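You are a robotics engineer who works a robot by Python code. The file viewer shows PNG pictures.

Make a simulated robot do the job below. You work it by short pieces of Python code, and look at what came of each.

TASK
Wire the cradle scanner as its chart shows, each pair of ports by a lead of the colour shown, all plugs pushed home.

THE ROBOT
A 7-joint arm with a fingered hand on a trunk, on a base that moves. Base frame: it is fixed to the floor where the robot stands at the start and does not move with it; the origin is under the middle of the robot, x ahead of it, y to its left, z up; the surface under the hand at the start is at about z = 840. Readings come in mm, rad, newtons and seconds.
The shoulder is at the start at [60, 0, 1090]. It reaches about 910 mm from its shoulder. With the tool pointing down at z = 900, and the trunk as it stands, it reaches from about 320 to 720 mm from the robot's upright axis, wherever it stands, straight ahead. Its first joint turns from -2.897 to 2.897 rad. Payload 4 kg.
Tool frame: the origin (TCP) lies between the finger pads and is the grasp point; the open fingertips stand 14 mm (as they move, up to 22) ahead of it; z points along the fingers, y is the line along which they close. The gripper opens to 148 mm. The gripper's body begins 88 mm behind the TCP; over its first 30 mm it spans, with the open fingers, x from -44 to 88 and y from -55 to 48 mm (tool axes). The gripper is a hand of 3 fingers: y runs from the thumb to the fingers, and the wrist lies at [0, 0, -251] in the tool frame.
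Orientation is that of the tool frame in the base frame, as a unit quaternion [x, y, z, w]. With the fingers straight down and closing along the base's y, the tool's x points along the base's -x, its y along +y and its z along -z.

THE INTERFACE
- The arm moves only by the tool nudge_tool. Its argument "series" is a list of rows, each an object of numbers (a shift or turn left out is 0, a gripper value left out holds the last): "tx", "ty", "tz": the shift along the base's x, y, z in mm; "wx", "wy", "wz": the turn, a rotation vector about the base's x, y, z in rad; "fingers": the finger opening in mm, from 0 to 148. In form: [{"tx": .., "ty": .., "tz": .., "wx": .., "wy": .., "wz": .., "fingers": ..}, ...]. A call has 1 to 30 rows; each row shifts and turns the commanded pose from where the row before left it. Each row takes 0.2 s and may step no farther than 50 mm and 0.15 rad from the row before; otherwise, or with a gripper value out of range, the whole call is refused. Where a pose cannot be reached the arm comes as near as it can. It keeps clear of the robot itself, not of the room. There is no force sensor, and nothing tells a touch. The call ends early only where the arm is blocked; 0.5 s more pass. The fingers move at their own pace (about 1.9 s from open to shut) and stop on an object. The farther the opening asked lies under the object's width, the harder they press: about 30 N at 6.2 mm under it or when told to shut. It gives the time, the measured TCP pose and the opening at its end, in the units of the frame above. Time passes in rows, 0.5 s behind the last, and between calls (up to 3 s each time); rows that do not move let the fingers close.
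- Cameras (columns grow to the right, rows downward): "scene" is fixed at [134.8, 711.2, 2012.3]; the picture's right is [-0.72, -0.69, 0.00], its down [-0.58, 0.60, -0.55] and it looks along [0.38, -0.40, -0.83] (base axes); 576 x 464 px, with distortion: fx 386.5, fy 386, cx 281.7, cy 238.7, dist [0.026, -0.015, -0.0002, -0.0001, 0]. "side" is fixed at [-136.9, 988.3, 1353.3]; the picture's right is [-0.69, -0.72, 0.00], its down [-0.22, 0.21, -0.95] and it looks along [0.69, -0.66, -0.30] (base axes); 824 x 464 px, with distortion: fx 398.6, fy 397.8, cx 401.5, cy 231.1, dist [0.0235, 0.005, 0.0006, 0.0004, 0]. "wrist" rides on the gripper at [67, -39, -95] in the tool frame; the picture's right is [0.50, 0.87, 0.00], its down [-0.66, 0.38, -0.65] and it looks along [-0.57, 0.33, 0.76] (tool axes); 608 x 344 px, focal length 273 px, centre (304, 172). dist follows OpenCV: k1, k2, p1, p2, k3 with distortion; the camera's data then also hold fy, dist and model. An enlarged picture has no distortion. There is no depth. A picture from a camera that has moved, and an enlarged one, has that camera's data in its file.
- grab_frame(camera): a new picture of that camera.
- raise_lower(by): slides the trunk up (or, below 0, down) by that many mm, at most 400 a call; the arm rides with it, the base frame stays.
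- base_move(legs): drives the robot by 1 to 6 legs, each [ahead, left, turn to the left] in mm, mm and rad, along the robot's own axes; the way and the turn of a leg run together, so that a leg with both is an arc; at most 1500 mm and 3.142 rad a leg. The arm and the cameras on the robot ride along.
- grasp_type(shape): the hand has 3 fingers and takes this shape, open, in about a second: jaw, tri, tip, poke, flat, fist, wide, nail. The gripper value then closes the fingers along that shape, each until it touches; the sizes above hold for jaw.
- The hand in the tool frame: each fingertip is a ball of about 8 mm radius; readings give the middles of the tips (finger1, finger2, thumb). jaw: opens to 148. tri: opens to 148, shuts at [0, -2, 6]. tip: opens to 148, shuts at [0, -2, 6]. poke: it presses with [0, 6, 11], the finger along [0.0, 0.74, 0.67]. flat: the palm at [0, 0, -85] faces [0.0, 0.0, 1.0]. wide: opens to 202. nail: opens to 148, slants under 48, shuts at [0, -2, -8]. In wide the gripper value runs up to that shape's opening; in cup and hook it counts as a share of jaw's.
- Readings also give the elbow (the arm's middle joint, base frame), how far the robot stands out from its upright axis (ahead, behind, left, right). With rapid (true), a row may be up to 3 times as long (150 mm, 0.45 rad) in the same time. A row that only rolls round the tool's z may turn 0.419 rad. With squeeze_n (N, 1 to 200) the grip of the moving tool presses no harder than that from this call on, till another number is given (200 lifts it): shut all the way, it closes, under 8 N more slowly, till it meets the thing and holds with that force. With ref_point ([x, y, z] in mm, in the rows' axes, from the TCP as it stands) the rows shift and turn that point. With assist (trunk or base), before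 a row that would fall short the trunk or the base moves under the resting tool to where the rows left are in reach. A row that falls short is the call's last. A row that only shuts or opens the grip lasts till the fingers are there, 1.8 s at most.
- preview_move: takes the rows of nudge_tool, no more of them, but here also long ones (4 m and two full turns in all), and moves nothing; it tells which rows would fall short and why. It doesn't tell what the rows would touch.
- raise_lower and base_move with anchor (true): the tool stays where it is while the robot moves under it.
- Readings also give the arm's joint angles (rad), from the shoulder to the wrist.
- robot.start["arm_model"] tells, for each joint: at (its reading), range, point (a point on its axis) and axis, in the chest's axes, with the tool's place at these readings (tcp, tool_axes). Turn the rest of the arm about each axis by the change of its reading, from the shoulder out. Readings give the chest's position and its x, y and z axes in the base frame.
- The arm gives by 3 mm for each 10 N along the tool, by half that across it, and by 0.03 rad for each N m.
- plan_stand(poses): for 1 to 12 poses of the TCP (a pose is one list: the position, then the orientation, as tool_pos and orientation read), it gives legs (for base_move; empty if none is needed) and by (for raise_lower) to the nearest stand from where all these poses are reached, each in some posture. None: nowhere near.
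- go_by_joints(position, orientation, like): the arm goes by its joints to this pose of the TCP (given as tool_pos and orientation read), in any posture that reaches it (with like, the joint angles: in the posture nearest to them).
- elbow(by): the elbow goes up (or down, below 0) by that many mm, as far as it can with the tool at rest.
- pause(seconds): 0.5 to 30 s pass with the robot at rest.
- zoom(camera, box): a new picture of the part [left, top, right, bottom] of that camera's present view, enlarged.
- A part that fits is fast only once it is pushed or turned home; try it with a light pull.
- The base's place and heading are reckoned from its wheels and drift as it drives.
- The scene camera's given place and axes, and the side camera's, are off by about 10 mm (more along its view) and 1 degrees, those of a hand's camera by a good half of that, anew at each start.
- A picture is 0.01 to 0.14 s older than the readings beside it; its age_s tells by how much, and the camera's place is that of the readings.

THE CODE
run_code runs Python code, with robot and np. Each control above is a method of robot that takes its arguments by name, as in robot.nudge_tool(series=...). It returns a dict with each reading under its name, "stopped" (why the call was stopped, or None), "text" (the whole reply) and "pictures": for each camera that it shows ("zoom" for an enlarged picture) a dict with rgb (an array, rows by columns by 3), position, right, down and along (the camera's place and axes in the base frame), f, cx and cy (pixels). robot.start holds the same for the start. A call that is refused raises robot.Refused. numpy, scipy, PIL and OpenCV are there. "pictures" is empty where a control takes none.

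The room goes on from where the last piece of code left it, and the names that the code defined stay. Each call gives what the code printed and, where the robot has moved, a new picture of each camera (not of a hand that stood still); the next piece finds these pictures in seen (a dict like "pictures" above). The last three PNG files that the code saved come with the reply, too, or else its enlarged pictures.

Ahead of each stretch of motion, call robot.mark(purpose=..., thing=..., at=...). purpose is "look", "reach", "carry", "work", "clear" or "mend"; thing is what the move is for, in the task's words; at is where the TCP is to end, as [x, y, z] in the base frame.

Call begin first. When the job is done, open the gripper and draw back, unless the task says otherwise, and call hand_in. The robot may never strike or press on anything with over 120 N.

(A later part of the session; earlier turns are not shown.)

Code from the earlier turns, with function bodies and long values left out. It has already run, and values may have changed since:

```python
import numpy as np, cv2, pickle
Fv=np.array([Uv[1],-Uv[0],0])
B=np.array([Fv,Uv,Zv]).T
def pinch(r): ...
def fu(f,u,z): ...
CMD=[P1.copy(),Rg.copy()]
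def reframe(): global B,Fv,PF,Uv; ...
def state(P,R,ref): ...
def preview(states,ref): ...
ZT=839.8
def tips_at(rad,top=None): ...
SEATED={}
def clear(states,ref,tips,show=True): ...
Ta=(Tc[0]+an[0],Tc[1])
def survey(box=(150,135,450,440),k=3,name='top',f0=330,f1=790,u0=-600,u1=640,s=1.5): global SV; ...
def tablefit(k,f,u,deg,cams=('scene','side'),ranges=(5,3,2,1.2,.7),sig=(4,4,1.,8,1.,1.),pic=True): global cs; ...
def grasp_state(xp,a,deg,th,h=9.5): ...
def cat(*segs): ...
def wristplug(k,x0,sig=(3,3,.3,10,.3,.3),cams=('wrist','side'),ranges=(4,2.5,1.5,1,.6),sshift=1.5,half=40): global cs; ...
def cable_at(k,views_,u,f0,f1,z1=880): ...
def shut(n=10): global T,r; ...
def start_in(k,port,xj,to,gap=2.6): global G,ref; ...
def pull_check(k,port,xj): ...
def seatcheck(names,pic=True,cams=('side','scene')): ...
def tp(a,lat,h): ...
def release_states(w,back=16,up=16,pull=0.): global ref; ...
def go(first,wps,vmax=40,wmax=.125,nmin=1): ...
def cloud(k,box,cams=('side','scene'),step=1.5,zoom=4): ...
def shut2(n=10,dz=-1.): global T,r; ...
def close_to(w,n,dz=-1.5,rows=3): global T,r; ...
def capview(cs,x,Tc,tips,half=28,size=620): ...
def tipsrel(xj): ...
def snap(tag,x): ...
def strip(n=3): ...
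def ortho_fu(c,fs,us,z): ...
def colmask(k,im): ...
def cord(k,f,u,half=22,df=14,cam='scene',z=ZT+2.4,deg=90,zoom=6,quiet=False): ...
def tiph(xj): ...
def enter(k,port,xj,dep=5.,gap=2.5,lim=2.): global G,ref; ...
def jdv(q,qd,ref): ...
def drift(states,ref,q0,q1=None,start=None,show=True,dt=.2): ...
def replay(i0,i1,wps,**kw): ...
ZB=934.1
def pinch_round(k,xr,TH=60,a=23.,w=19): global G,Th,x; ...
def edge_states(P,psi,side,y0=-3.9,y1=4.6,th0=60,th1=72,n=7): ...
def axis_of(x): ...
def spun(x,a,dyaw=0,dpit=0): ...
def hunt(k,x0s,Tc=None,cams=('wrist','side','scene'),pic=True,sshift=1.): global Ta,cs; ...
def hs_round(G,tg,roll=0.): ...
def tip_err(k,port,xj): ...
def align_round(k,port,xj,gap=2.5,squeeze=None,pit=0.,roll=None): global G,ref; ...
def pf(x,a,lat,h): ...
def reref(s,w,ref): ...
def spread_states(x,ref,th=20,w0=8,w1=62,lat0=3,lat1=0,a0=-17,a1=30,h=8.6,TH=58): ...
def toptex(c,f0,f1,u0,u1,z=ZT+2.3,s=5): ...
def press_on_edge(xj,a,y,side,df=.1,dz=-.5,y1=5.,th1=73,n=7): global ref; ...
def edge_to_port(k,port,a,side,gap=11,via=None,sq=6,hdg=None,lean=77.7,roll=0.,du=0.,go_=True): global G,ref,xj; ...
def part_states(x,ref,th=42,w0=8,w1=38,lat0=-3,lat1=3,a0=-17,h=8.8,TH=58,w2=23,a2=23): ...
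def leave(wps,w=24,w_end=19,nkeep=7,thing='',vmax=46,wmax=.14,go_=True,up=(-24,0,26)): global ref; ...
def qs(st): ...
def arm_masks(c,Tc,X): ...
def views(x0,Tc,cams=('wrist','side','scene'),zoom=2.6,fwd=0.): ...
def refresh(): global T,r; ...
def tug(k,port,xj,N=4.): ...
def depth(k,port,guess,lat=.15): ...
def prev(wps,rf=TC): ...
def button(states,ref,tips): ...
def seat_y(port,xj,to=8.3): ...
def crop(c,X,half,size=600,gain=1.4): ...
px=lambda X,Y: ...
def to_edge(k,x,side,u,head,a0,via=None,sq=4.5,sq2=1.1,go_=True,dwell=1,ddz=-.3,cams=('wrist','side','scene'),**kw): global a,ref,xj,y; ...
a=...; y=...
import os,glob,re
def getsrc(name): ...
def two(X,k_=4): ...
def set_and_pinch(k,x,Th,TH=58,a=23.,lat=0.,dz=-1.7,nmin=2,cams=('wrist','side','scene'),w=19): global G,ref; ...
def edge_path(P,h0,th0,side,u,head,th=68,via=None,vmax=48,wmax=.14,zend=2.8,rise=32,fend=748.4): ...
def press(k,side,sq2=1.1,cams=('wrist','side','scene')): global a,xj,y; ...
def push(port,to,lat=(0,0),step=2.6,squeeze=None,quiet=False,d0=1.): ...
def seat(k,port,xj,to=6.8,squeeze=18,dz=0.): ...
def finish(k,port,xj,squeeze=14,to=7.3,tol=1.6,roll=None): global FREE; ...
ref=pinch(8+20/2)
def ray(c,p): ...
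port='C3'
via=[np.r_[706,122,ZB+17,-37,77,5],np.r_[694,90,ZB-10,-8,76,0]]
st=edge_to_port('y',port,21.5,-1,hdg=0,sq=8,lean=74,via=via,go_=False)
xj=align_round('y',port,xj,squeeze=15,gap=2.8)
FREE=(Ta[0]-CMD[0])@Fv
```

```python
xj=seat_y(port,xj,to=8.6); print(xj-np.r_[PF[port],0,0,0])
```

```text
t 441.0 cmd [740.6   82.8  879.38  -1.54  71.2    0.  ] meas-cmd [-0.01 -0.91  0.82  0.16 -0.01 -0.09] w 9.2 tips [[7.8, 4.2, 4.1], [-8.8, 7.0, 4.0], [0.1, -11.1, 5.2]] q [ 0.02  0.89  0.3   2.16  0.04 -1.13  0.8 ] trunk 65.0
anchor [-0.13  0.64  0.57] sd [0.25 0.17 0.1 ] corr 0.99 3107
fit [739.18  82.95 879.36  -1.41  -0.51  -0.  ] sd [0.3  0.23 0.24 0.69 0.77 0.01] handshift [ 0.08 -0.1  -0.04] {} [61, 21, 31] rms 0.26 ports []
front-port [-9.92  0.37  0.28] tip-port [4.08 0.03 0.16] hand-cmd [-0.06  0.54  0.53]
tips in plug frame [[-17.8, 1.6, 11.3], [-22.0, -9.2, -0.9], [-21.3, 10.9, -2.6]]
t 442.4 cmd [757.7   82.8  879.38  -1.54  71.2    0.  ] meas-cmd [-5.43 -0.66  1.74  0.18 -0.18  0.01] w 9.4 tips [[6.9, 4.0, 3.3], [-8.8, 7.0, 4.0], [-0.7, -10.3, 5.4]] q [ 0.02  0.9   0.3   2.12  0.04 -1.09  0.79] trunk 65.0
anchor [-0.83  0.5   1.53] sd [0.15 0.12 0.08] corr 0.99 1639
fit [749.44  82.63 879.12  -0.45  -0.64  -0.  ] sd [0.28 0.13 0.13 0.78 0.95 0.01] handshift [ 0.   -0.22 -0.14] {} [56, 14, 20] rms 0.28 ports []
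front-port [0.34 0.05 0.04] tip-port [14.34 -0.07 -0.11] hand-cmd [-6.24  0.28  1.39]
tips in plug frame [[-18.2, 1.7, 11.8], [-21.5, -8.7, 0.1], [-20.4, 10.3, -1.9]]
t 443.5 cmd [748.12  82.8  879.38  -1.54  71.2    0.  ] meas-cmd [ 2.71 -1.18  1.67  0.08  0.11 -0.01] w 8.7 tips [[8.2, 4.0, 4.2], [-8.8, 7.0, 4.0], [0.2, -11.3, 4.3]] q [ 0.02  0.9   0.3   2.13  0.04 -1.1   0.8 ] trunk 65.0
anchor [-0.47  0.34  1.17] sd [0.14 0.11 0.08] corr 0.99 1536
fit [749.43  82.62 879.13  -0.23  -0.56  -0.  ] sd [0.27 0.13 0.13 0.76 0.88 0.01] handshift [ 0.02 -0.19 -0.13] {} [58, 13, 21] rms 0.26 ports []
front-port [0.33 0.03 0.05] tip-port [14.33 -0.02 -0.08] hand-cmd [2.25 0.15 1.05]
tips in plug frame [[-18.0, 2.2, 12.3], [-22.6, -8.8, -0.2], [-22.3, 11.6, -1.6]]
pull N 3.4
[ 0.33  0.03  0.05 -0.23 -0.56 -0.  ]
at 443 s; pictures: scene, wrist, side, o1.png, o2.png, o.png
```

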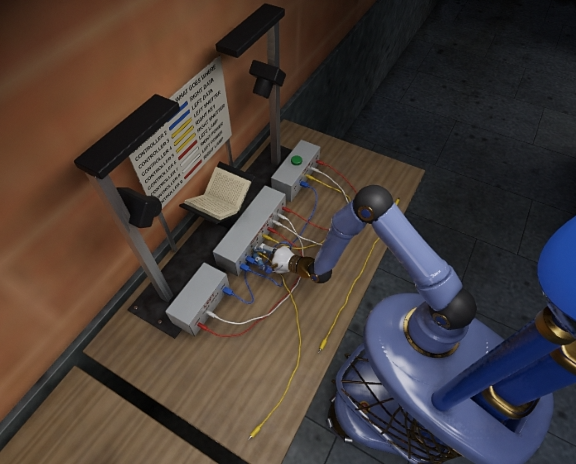

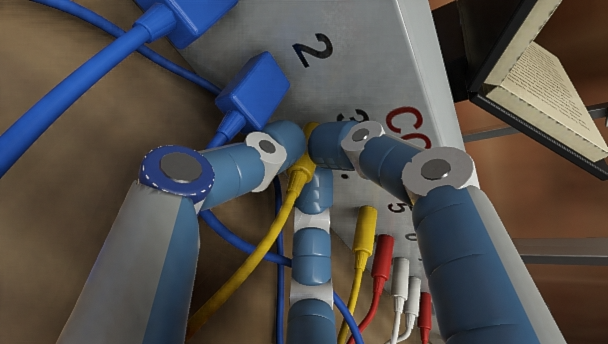

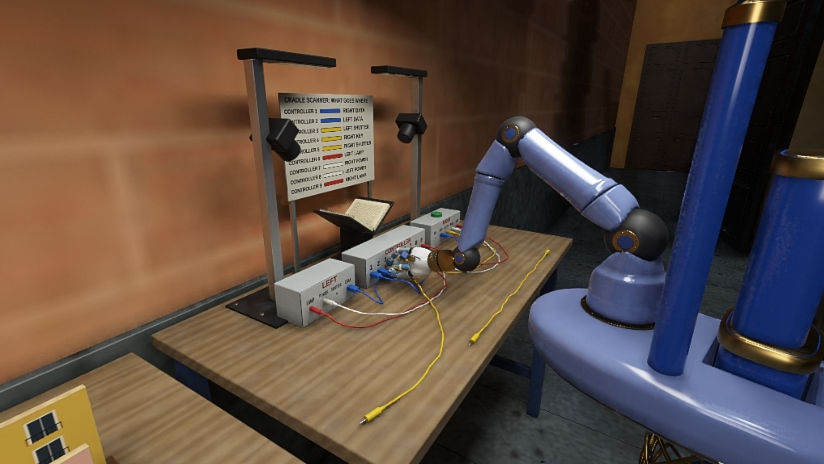

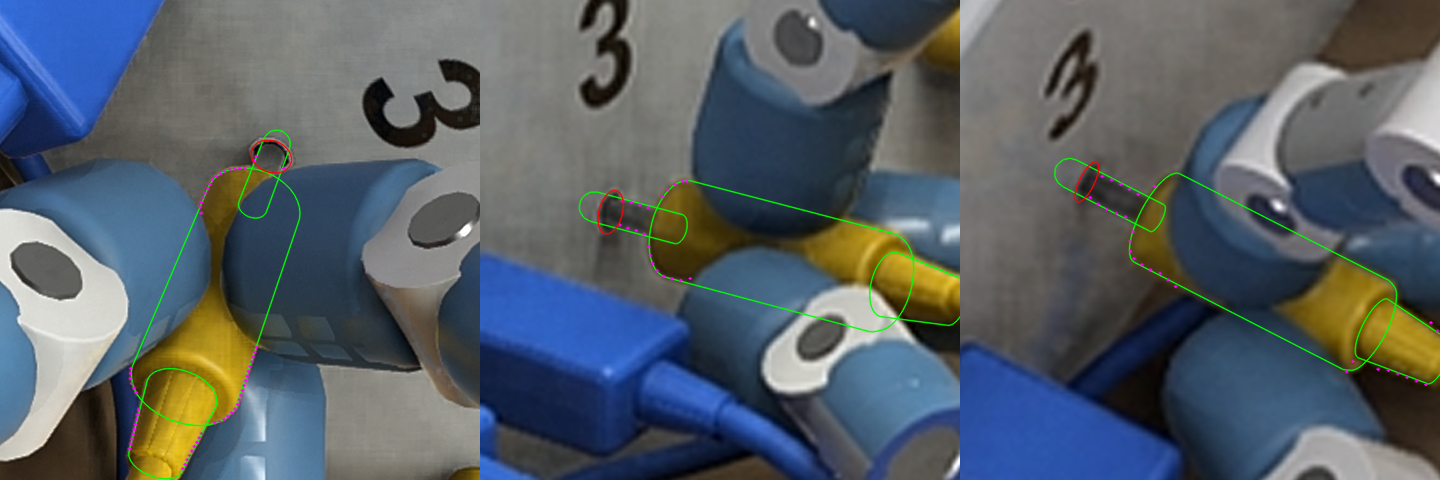

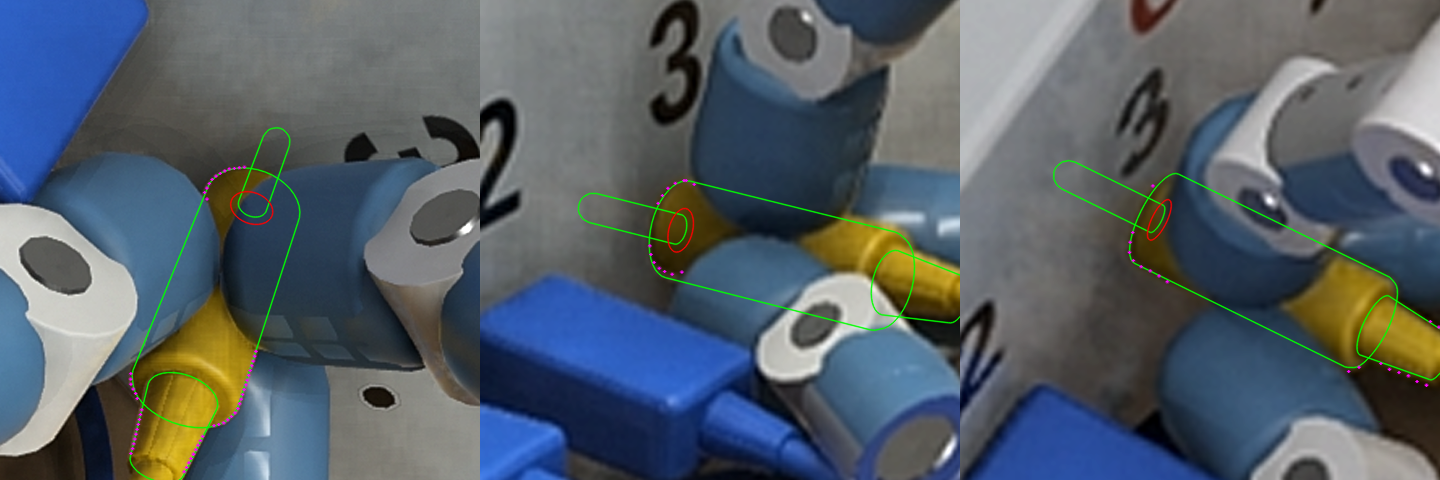

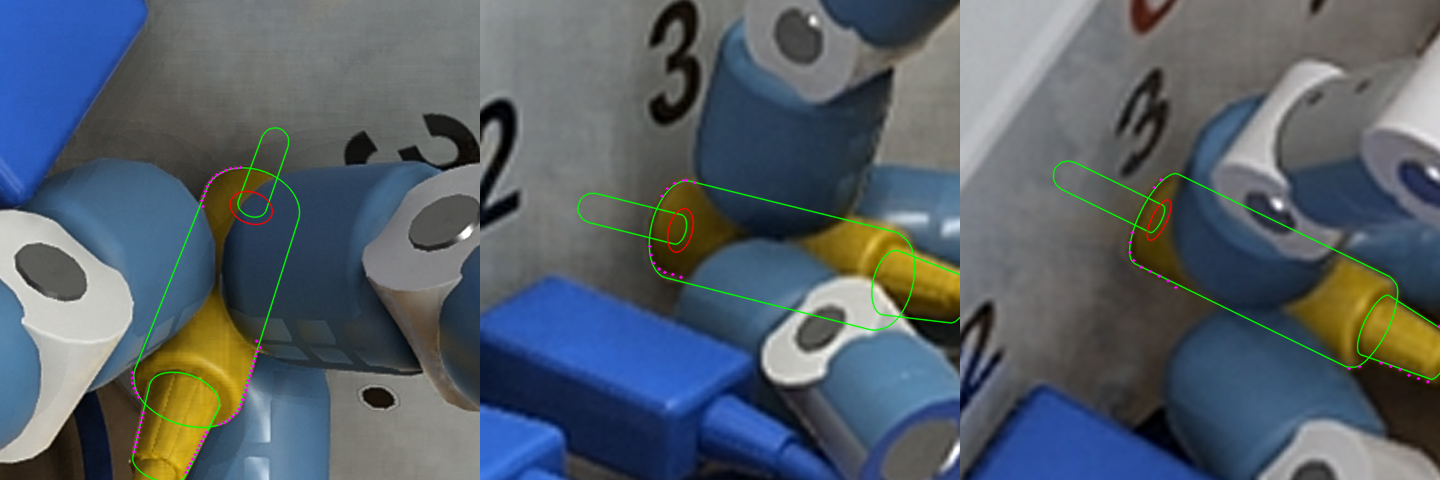

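```python
SEATED['C3']='y'
survey(); c1,c2=two(fu(680,70,880),5.5)
```

```text
at 443 s; pictures: top.png, a.png, b.png
```

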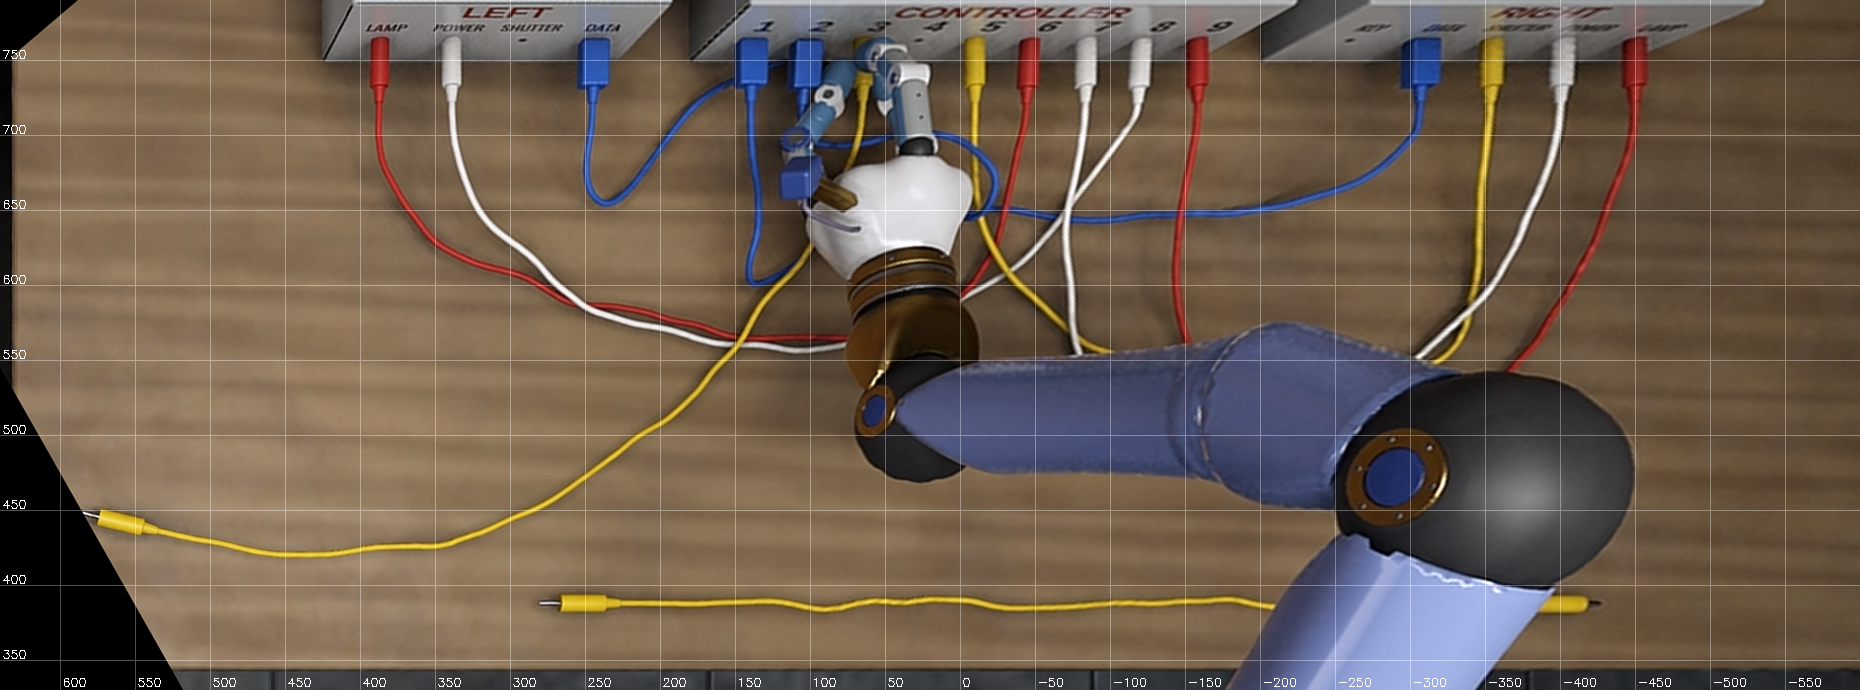

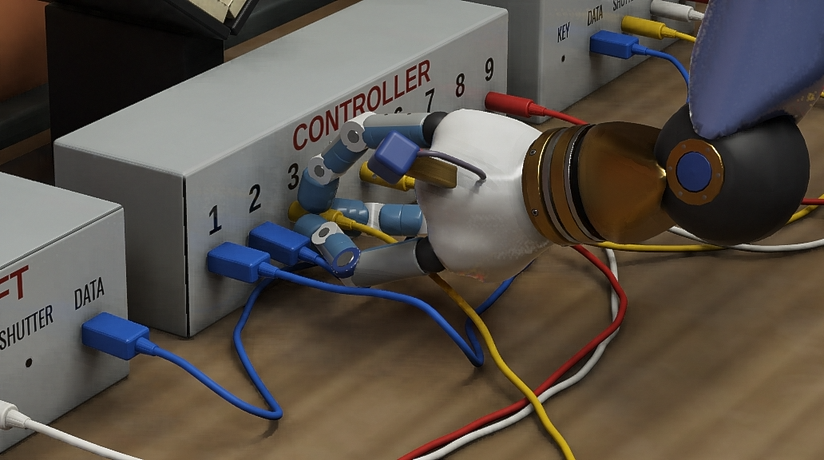

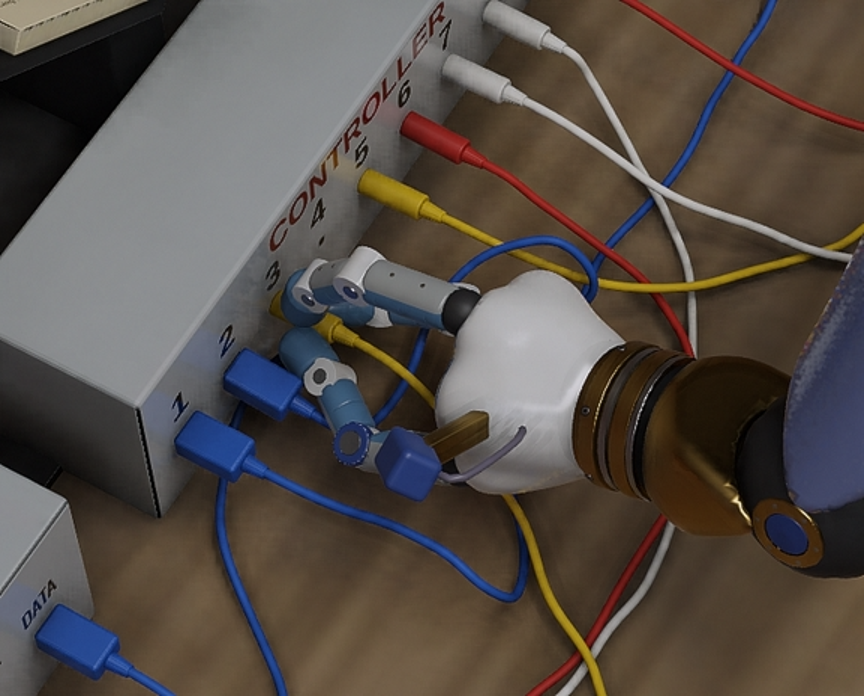

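```python
k='y'; xr=tablefit('y',446,574,76); os.replace('o.png','o1.png'); xr[2]=ZT+5.8; xr[4:]=0; print(xr)
seatcheck(['C2','C6','C7','C8','C9','RPOWER','RLAMP'])
```

```text
fit [445.34 574.08 845.45  76.51  -0.05   0.2 ] sd [0.08 0.11 0.12 0.25 0.34 0.99] handshift [0. 0. 0.] {} [116, 172] rms 0.30 ports []
[445.34 574.08 845.6   76.51   0.     0.  ]
C2 front-port [-0.61  0.12 -0.56] angles [-0.75  5.54  0.39] [45, 64]
C6 front-port [-0.31  0.14 -0.09] angles [-2.42  0.89  0.  ] [0, 68]
C7 front-port [ 0.69 -0.08 -0.05] angles [ 2.1   3.52 -0.  ] [8, 68]
C8 front-port [-1.5   0.15  0.11] angles [-5.86 -4.52 -0.  ] [27, 60]
C9 front-port [ 0.01 -0.13  0.2 ] angles [ 0.21 -0.58  0.  ] [67, 65]
RPOWER front-port [-0.08  0.03 -0.13] angles [-1.12  0.95 -0.  ] [53, 60]
RLAMP front-port [ 0.02 -0.14  0.  ] angles [ 0.42 -0.11 -0.  ] [37, 59]
at 443 s; pictures: o1.png, seat.png
```

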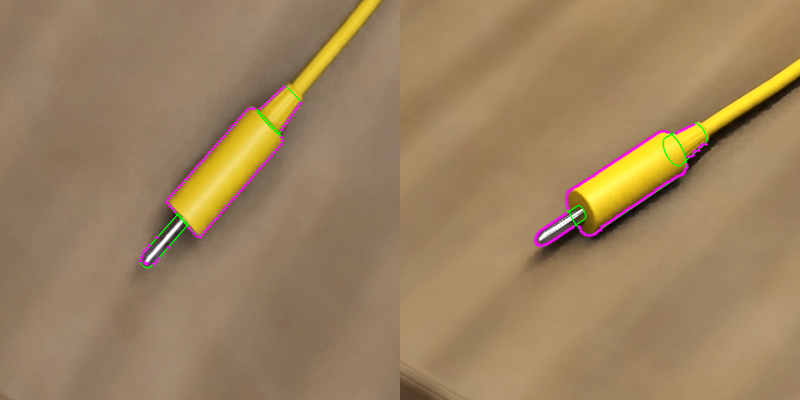

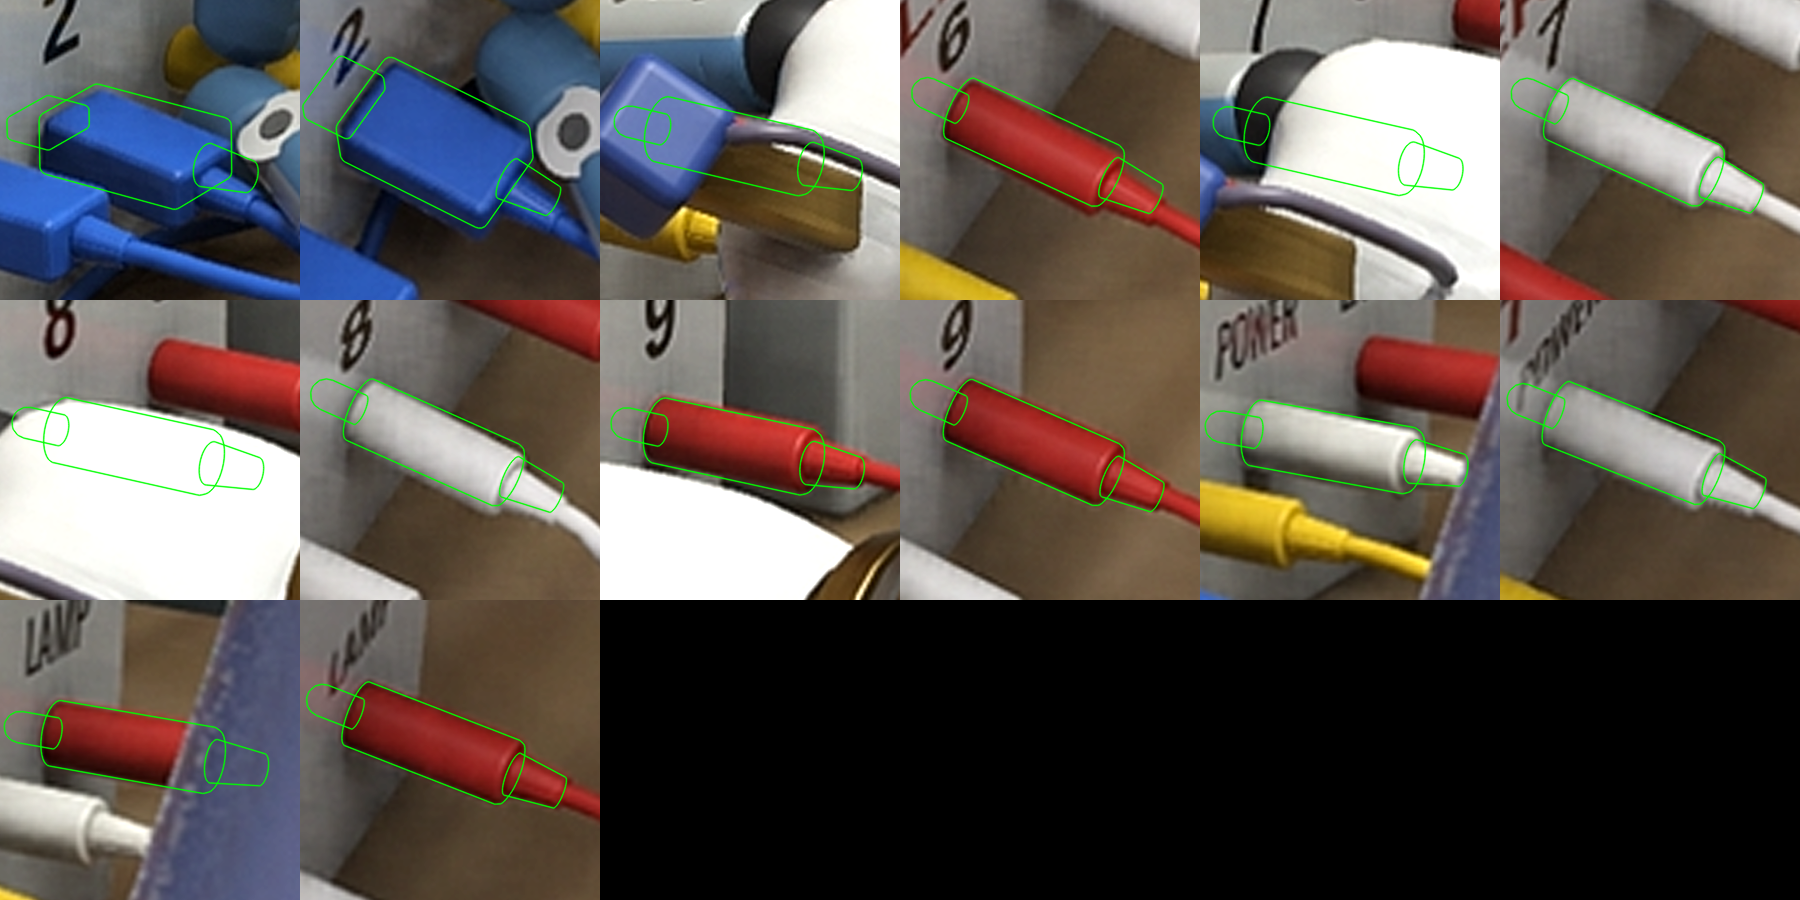

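```python
TH=55
gs=grasp_state(xr,22.5,xr[3],TH,7.4); print(gs)
ref=pinch(8+20/2); s=state(*CMD,ref); print(s)
wps=[np.r_[s[0]-46,s[1]+4,s[2]+62,s[3]+4,66,0],np.r_[570,320,945,42,59,0],gs+[10,-20,38,-6,1,0],gs+[0,0,13,0,0,0]]
st=leave(wps,thing='yellow plug',w=16,w_end=21,go_=False,up=(-17,-2.5,14),vmax=48,wmax=.145)
print(len(st)); print(np.array(st)); qs(st); clear(st[2:],ref,tips_at(16)); clear(st[:1],ref,tips_at(16)); preview(st,ref)
```

```text
[440.09 552.2  847.2   76.51  55.     0.  ]
[725.14  84.22 872.82  -1.54  71.2    0.  ]
18
[[725.06  84.22 872.59  -1.54  71.2    0.  ]
 [725.06  84.22 872.59  -1.54  71.2    0.  ]
 [714.46  82.17 880.33  -1.54  69.13   0.  ]
 [696.92  82.88 906.5   -0.75  67.19   0.  ]
 [670.13  94.43 936.75   4.45  65.35   0.  ]
 [646.48 133.41 940.59  12.24  63.59   0.  ]
 [628.31 176.53 942.58  19.61  62.27   0.  ]
 [611.6  220.19 943.83  26.66  61.15   0.  ]
 [594.81 263.79 944.6   33.46  60.15   0.  ]
 [576.51 306.72 944.97  40.01  59.26   0.  ]
 [555.06 348.12 943.6   45.94  58.53   0.  ]
 [532.51 388.53 937.74  51.    58.     0.  ]
 [509.69 428.15 928.56  55.67  57.56   0.  ]
 [487.01 467.03 916.42  60.33  57.13   0.  ]
 [465.01 505.03 900.8   65.5   56.61   0.  ]
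 [448.64 535.04 882.96  71.2   55.9    0.  ]
 [441.76 548.67 866.33  75.19  55.24   0.  ]
 [440.09 552.2  860.2   76.51  55.     0.  ]]
[[-1.54 71.2   0.02  0.9   0.3   2.14  0.04 -1.12  0.79  0.  ]
 [-1.54 69.13  0.03  0.85  0.31  2.18  0.06 -1.07  0.8   0.  ]
 [ 4.45 65.35  0.11  0.58  0.35  2.36 -0.04 -0.89  0.85  0.  ]
 [19.61 62.27  0.1   0.5   0.43  2.44 -0.23 -0.8   0.88  0.  ]
 [33.46 60.15  0.04  0.48  0.52  2.44 -0.32 -0.71  0.89  0.  ]
 [45.94 58.53 -0.07  0.49  0.6   2.42 -0.36 -0.64  0.87  0.  ]
 [55.67 57.56 -0.25  0.56  0.62  2.37 -0.28 -0.62  0.78  0.  ]
 [65.5  56.61 -0.43  0.69  0.61  2.27 -0.25 -0.6   0.69  0.  ]
 [75.19 55.24 -0.49  0.84  0.63  2.14 -0.37 -0.51  0.64  0.  ]
 [76.51 55.   -0.48  0.87  0.63  2.12 -0.4  -0.5   0.64  0.  ]]
clearance {'box1': (17.6, 'tip0', 0), 'C2': (6.1, 'tip2', 0), 'C3': (0.8, 'tip2', 0), 'table': (13.2, 'dist1', 15)}
clearance {'box1': (7.9, 'tip0', 0), 'C2': (-1.7, 'dist2', 0), 'C3': (-1.3, 'tip1', 0)}
18 rows; every row is in reach
fingertips at the last pose, as now bent (base frame): [[299.0, 649.0, 877.0], [310.0, 643.0, 865.0], [290.0, 642.0, 864.0]]
at 443 s; pictures: scene, wrist, side
```

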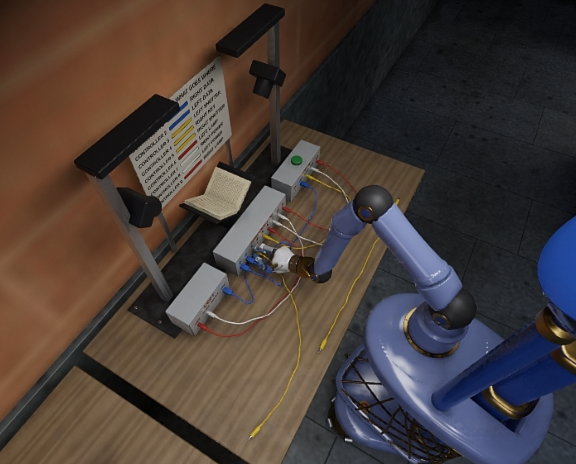

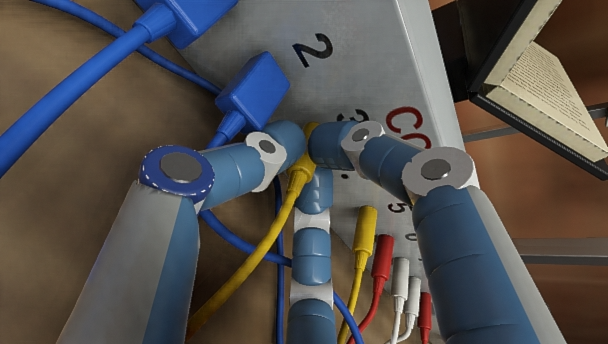

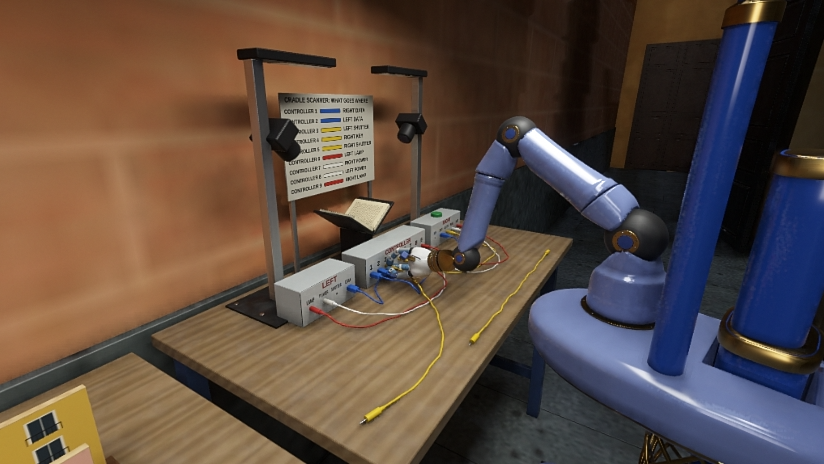

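```python
st=leave(wps,thing='yellow plug',w=15.5,w_end=21,up=(-20,-2.5,10),vmax=48,wmax=.145)
x,Th=wristplug(k,xr,sig=(1,1,.2,3,.3,.01),cams=('wrist','side','scene')); print(x, B.T@(Th[0]-CMD[0])); os.replace('o.png','o1.png')
seatcheck(['C1','C2','C3','C5','C6','C7','C8','C9'])
```

```text
t 447.9 cmd [440.09 552.2  860.2   76.51  55.     0.  ] meas-cmd [ 2.05 -1.72  0.18 -0.09 -0.03 -0.17] w 21.1 tips [[16.4, 9.1, 5.8], [-16.3, 8.9, 5.9], [-0.3, -17.8, 6.6]] q [-0.47  0.87  0.64  2.12 -0.39 -0.49  0.62] trunk 65.0
fit [445.37 574.04 845.52  76.57  -0.01   0.  ] sd [0.09 0.13 0.12 0.21 0.25 0.01] handshift [-0.5   0.73  0.26] {} [109, 127, 51] rms 0.31 ports []
hand-cmd [ 0.5  -0.12  0.35] tips in plug frame [[-6.6, -0.1, 38.1], [-22.8, -16.3, 14.8], [-21.9, 14.8, 14.7]]
[445.37 574.04 845.52  76.57  -0.01   0.  ] [ 0.5  -0.12  0.35]
C1 front-port [-0.11  0.08 -0.05] angles [-1.25 -1.07 -0.48] [64, 68]
C2 front-port [-0.97  0.05 -0.37] angles [-0.18  4.25  1.37] [64, 70]
C3 front-port [ 0.23 -0.01  0.18] angles [-0.35 -0.63  0.  ] [75, 70]
C5 front-port [ 0.35 -0.17  0.01] angles [0.71 0.39 0.  ] [72, 68]
C6 front-port [-0.06  0.07 -0.19] angles [-1.17  3.13  0.  ] [70, 67]
C7 front-port [ 0.19 -0.02  0.02] angles [ 0.1   0.15 -0.  ] [65, 65]
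C8 front-port [-0.18  0.05 -0.22] angles [-0.41  3.5  -0.  ] [66, 64]
C9 front-port [ 0.02 -0.11  0.18] angles [ 0.19 -0.66  0.  ] [67, 65]
at 448 s; pictures: scene, wrist, side, o1.png, seat.png
```

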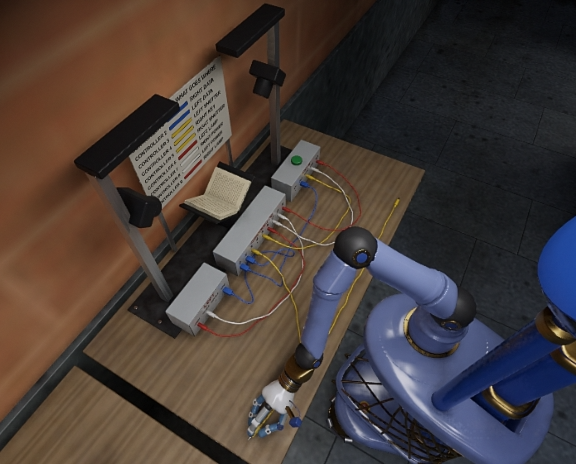

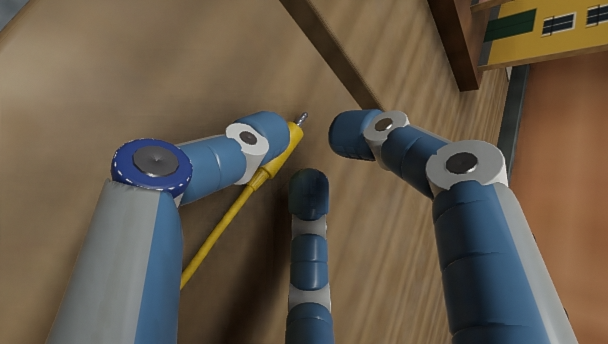

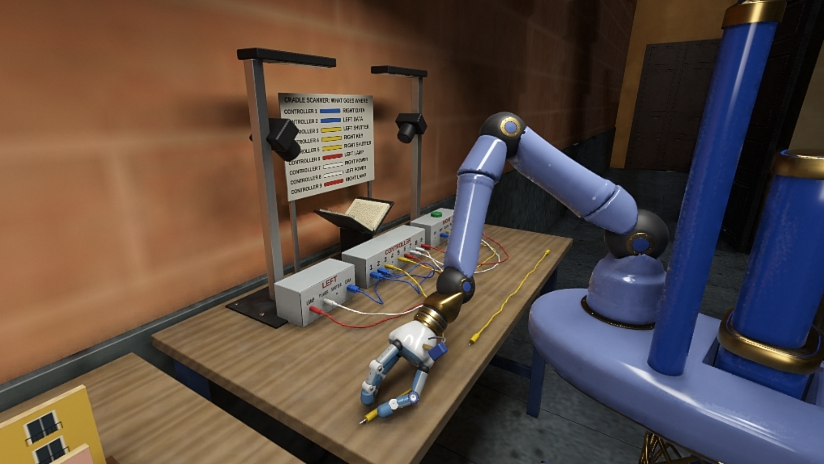

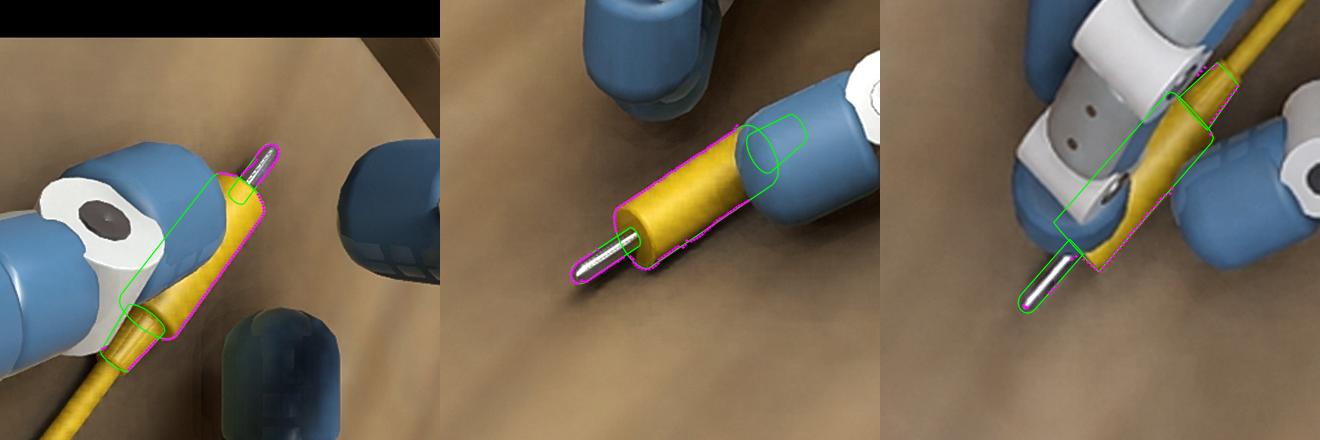

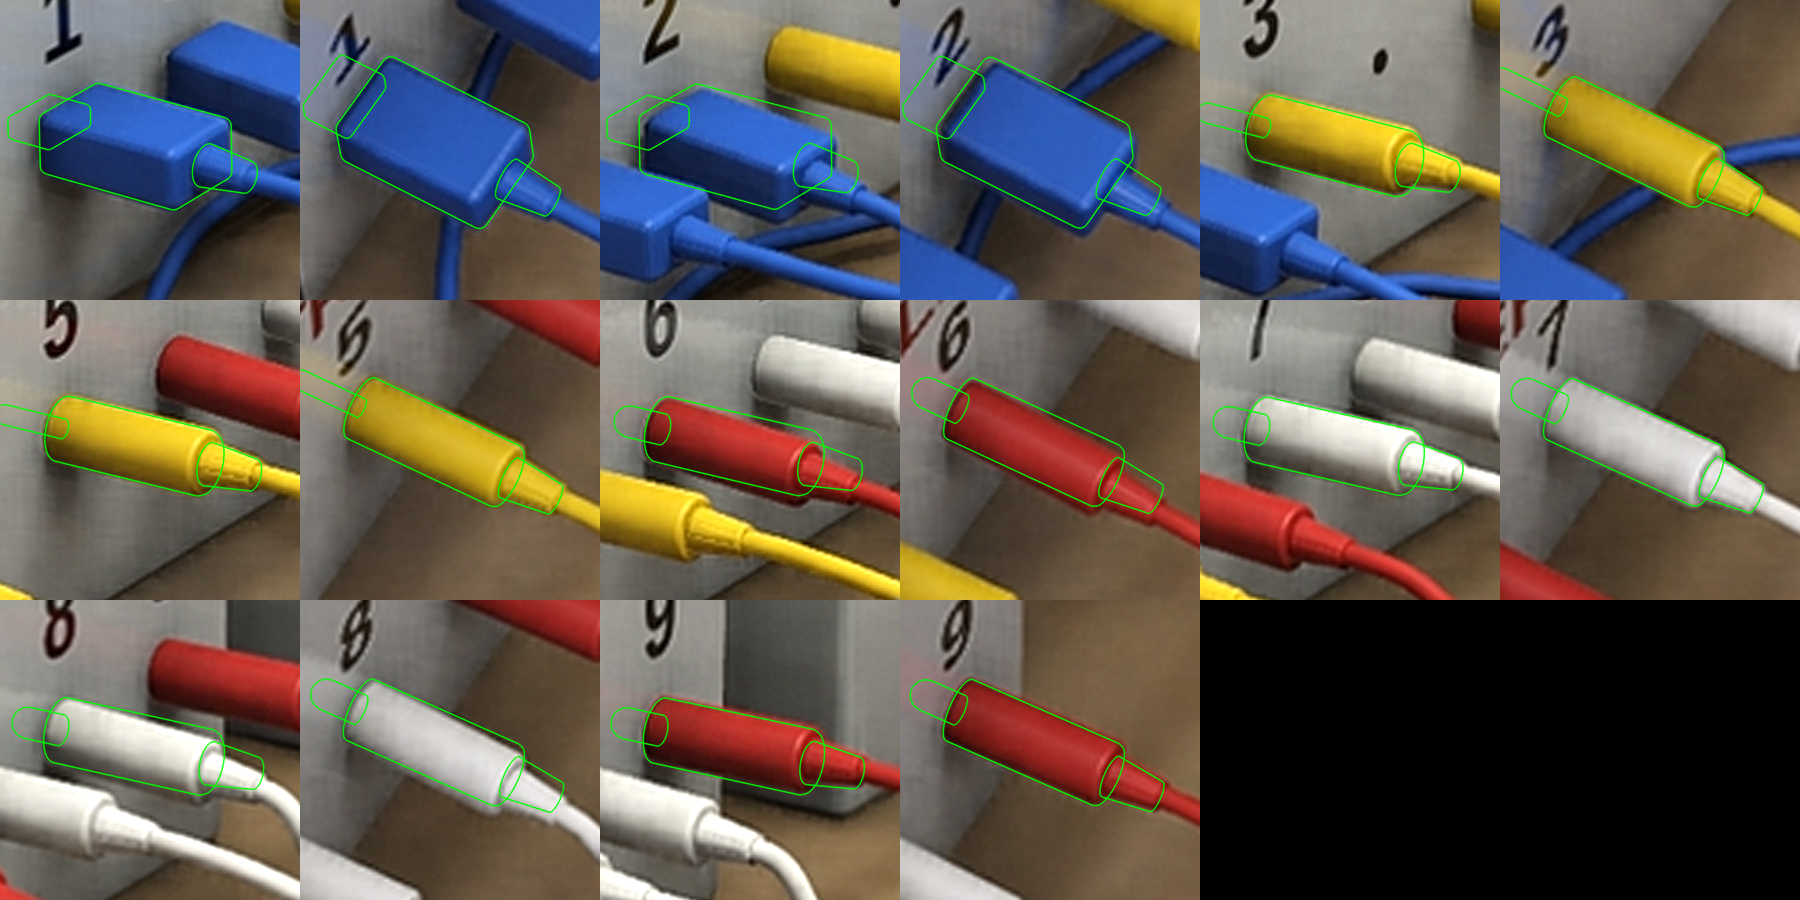

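```python
x=set_and_pinch(k,x,Th,TH=55,a=22,lat=.6,dz=-2,nmin=3,w=21); print(x)
st=to_edge(k,x,1,370,55,22,go_=False,th=68,rise=36)
print(np.array(st)); qs(st); clear(st[2:],ref,tips_at(10))
```

```text
t 449.7 cmd [439.28 552.88 844.92  76.57  55.     0.  ] meas-cmd [ 1.62 -1.09  1.27  0.06 -0.09 -0.11] w 13.7 tips [[9.7, 5.8, 3.7], [-10.8, 7.6, 6.0], [-0.3, -13.3, 5.2]] q [-0.49  0.91  0.62  2.1  -0.39 -0.52  0.61] trunk 65.0
fit [445.08 574.38 845.41  79.73  -0.45   0.  ] sd [0.17 0.19 0.24 0.35 0.44 0.01] handshift [0.04 0.83 1.26] {} [107, 95, 24] rms 0.33 ports []
change [-0.29  0.34 -0.19  3.16 -0.45  0.  ] tips in plug frame [[-12.3, 0.4, 19.0], [-20.6, -11.0, 3.9], [-20.8, 12.4, 3.2]]
[445.08 574.38 845.41  79.73  -0.45   0.  ]
[[438.98 551.64 844.54  76.57  55.     0.  ]
 [446.25 547.37 854.12  75.87  56.18   0.  ]
 [466.15 535.69 873.97  74.14  58.69   0.  ]
 [500.99 515.24 893.53  71.54  61.11  -0.26]
 [537.75 493.66 908.37  69.19  62.92  -1.14]
 [575.21 471.67 921.01  66.93  64.45  -2.36]
 [613.14 449.4  931.96  64.66  65.77  -3.86]
 [651.47 426.9  941.2   62.33  66.88  -5.65]
 [690.24 404.14 948.17  59.82  67.71  -7.82]
 [722.95 384.94 950.53  57.37  68.   -10.23]
 [742.23 373.62 945.5   55.62  68.   -12.92]
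 [748.4  370.   942.7   55.    68.   -14.  ]]
[[76.57 55.   -0.49  0.91  0.62  2.11 -0.39 -0.52  0.6   0.  ]
 [75.87 56.18 -0.46  0.9   0.64  2.12 -0.41 -0.53  0.61  0.  ]
 [74.14 58.69 -0.38  0.88  0.67  2.14 -0.46 -0.54  0.64  0.  ]
 [71.54 61.11 -0.27  0.87  0.71  2.13 -0.53 -0.54  0.69  0.  ]
 [69.19 62.92 -0.17  0.87  0.73  2.1  -0.61 -0.52  0.73  0.  ]
 [66.93 64.45 -0.08  0.88  0.76  2.06 -0.69 -0.49  0.76  0.  ]
 [64.66 65.77 -0.01  0.9   0.78  2.   -0.77 -0.46  0.8   0.  ]
 [62.33 66.88  0.05  0.92  0.8   1.93 -0.84 -0.43  0.83  0.  ]
 [59.82 67.71  0.08  0.95  0.8   1.85 -0.9  -0.39  0.85  0.  ]
 [57.37 68.    0.09  0.97  0.79  1.78 -0.92 -0.38  0.85  0.  ]
 [55.62 68.    0.06  0.97  0.74  1.74 -0.88 -0.4   0.8   0.  ]
 [55.   68.    0.05  0.98  0.72  1.73 -0.86 -0.41  0.78  0.  ]]
 [55.   68.    0.05  0.98  0.72  1.73 -0.86 -0.41  0.78  0.  ]]
clearance {'box0': (4.4, 'tip2', 9)}
at 450 s; pictures: scene, wrist, side, o.png
```

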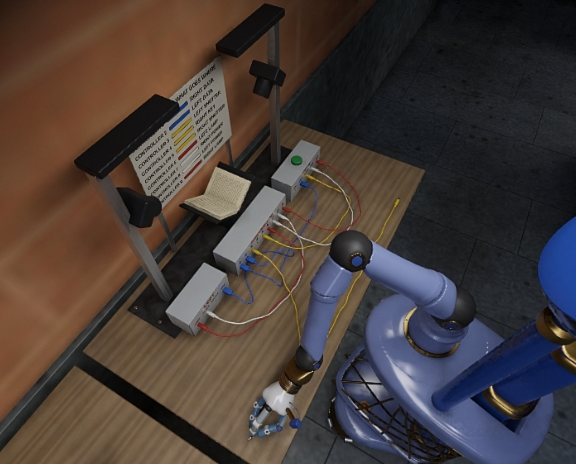

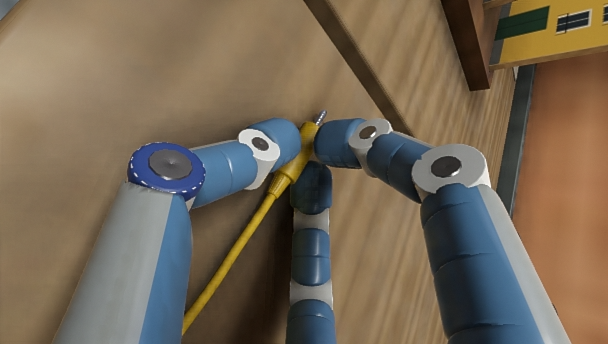

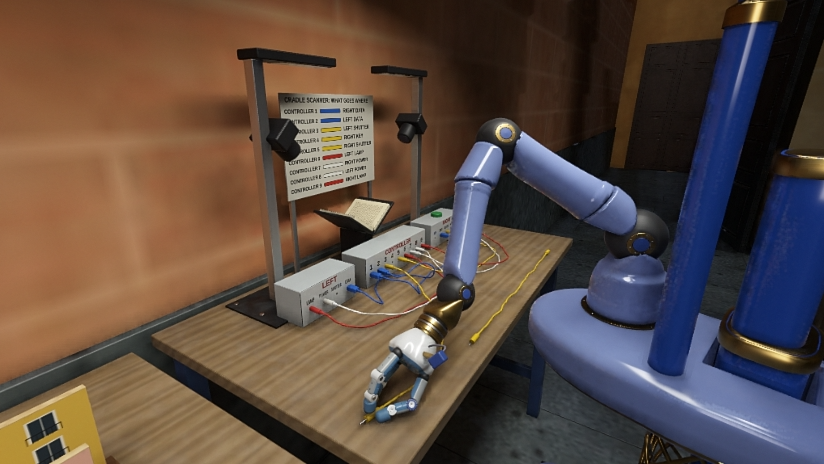

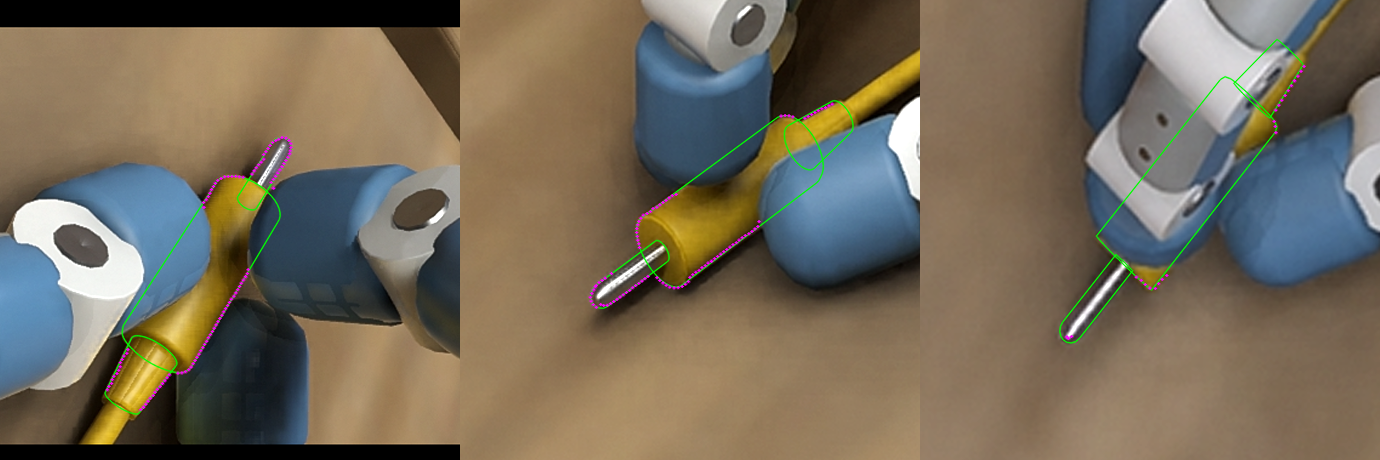

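```python
ok=to_edge(k,x,1,370,56,21,th=68,rise=36); print(ok,xj,a,y)
```

```text
t 452.6 cmd [748.4 370.  942.7  56.   68.  -14. ] meas-cmd [ 1.44 -0.42  1.61 -0.04  0.16 -0.26] w 11.3 tips [[9.2, 5.0, 3.3], [-10.9, 6.6, 6.1], [-0.2, -14.4, 6.4]] q [ 0.06  0.99  0.73  1.71 -0.94 -0.39  0.82] trunk 65.0
fit [762.48 389.58 947.89  61.02  15.02  -0.  ] sd [0.25 0.19 0.19 1.1  0.96 0.01] handshift [ 0.21 -0.17  0.66] {} [79, 41, 29] rms 0.23 ports []
tips in plug frame [[-13.0, 6.0, 19.2], [-21.1, -8.8, 7.8], [-21.2, 13.6, 0.5]] a 21.1 y -4.7 hand-cmd [ 1.18 -0.47  1.78]
P [752.59 371.73 942.41]
Pt [748.62 371.73 939.4 ] raw end [747.5  369.6  933.77  56.    73.   -30.  ]
t 454.4 cmd [747.6 371.4 933.8  56.   73.  -30. ] meas-cmd [ 1.66 -0.14  1.95 -0.21  0.15 -0.27] w 12.5 tips [[12.1, 8.1, 5.3], [-9.2, 7.4, 5.7], [-0.2, -14.4, 6.4]] q [-0.05  0.99  0.56  1.77 -0.77 -0.68  0.46] trunk 65.0
fit [758.23 390.87 942.62  56.83   7.86   0.  ] sd [0.28 0.24 0.2  1.06 0.47 0.01] handshift [-0.2  -0.53 -0.5 ] {} [97, 71, 14] rms 0.32 ports []
tips in plug frame [[-14.0, 6.3, 12.0], [-20.8, -11.4, 2.3], [-22.7, 7.2, -12.1]] a 21.7 y 5.2 hand-cmd [ 0.93 -0.62  0.85]
True [758.23 390.87 942.62  56.83   7.86   0.  ] 21.735268462333305 5.18805580875145
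at 454 s; pictures: scene, wrist, side, o1.png, o.png
```

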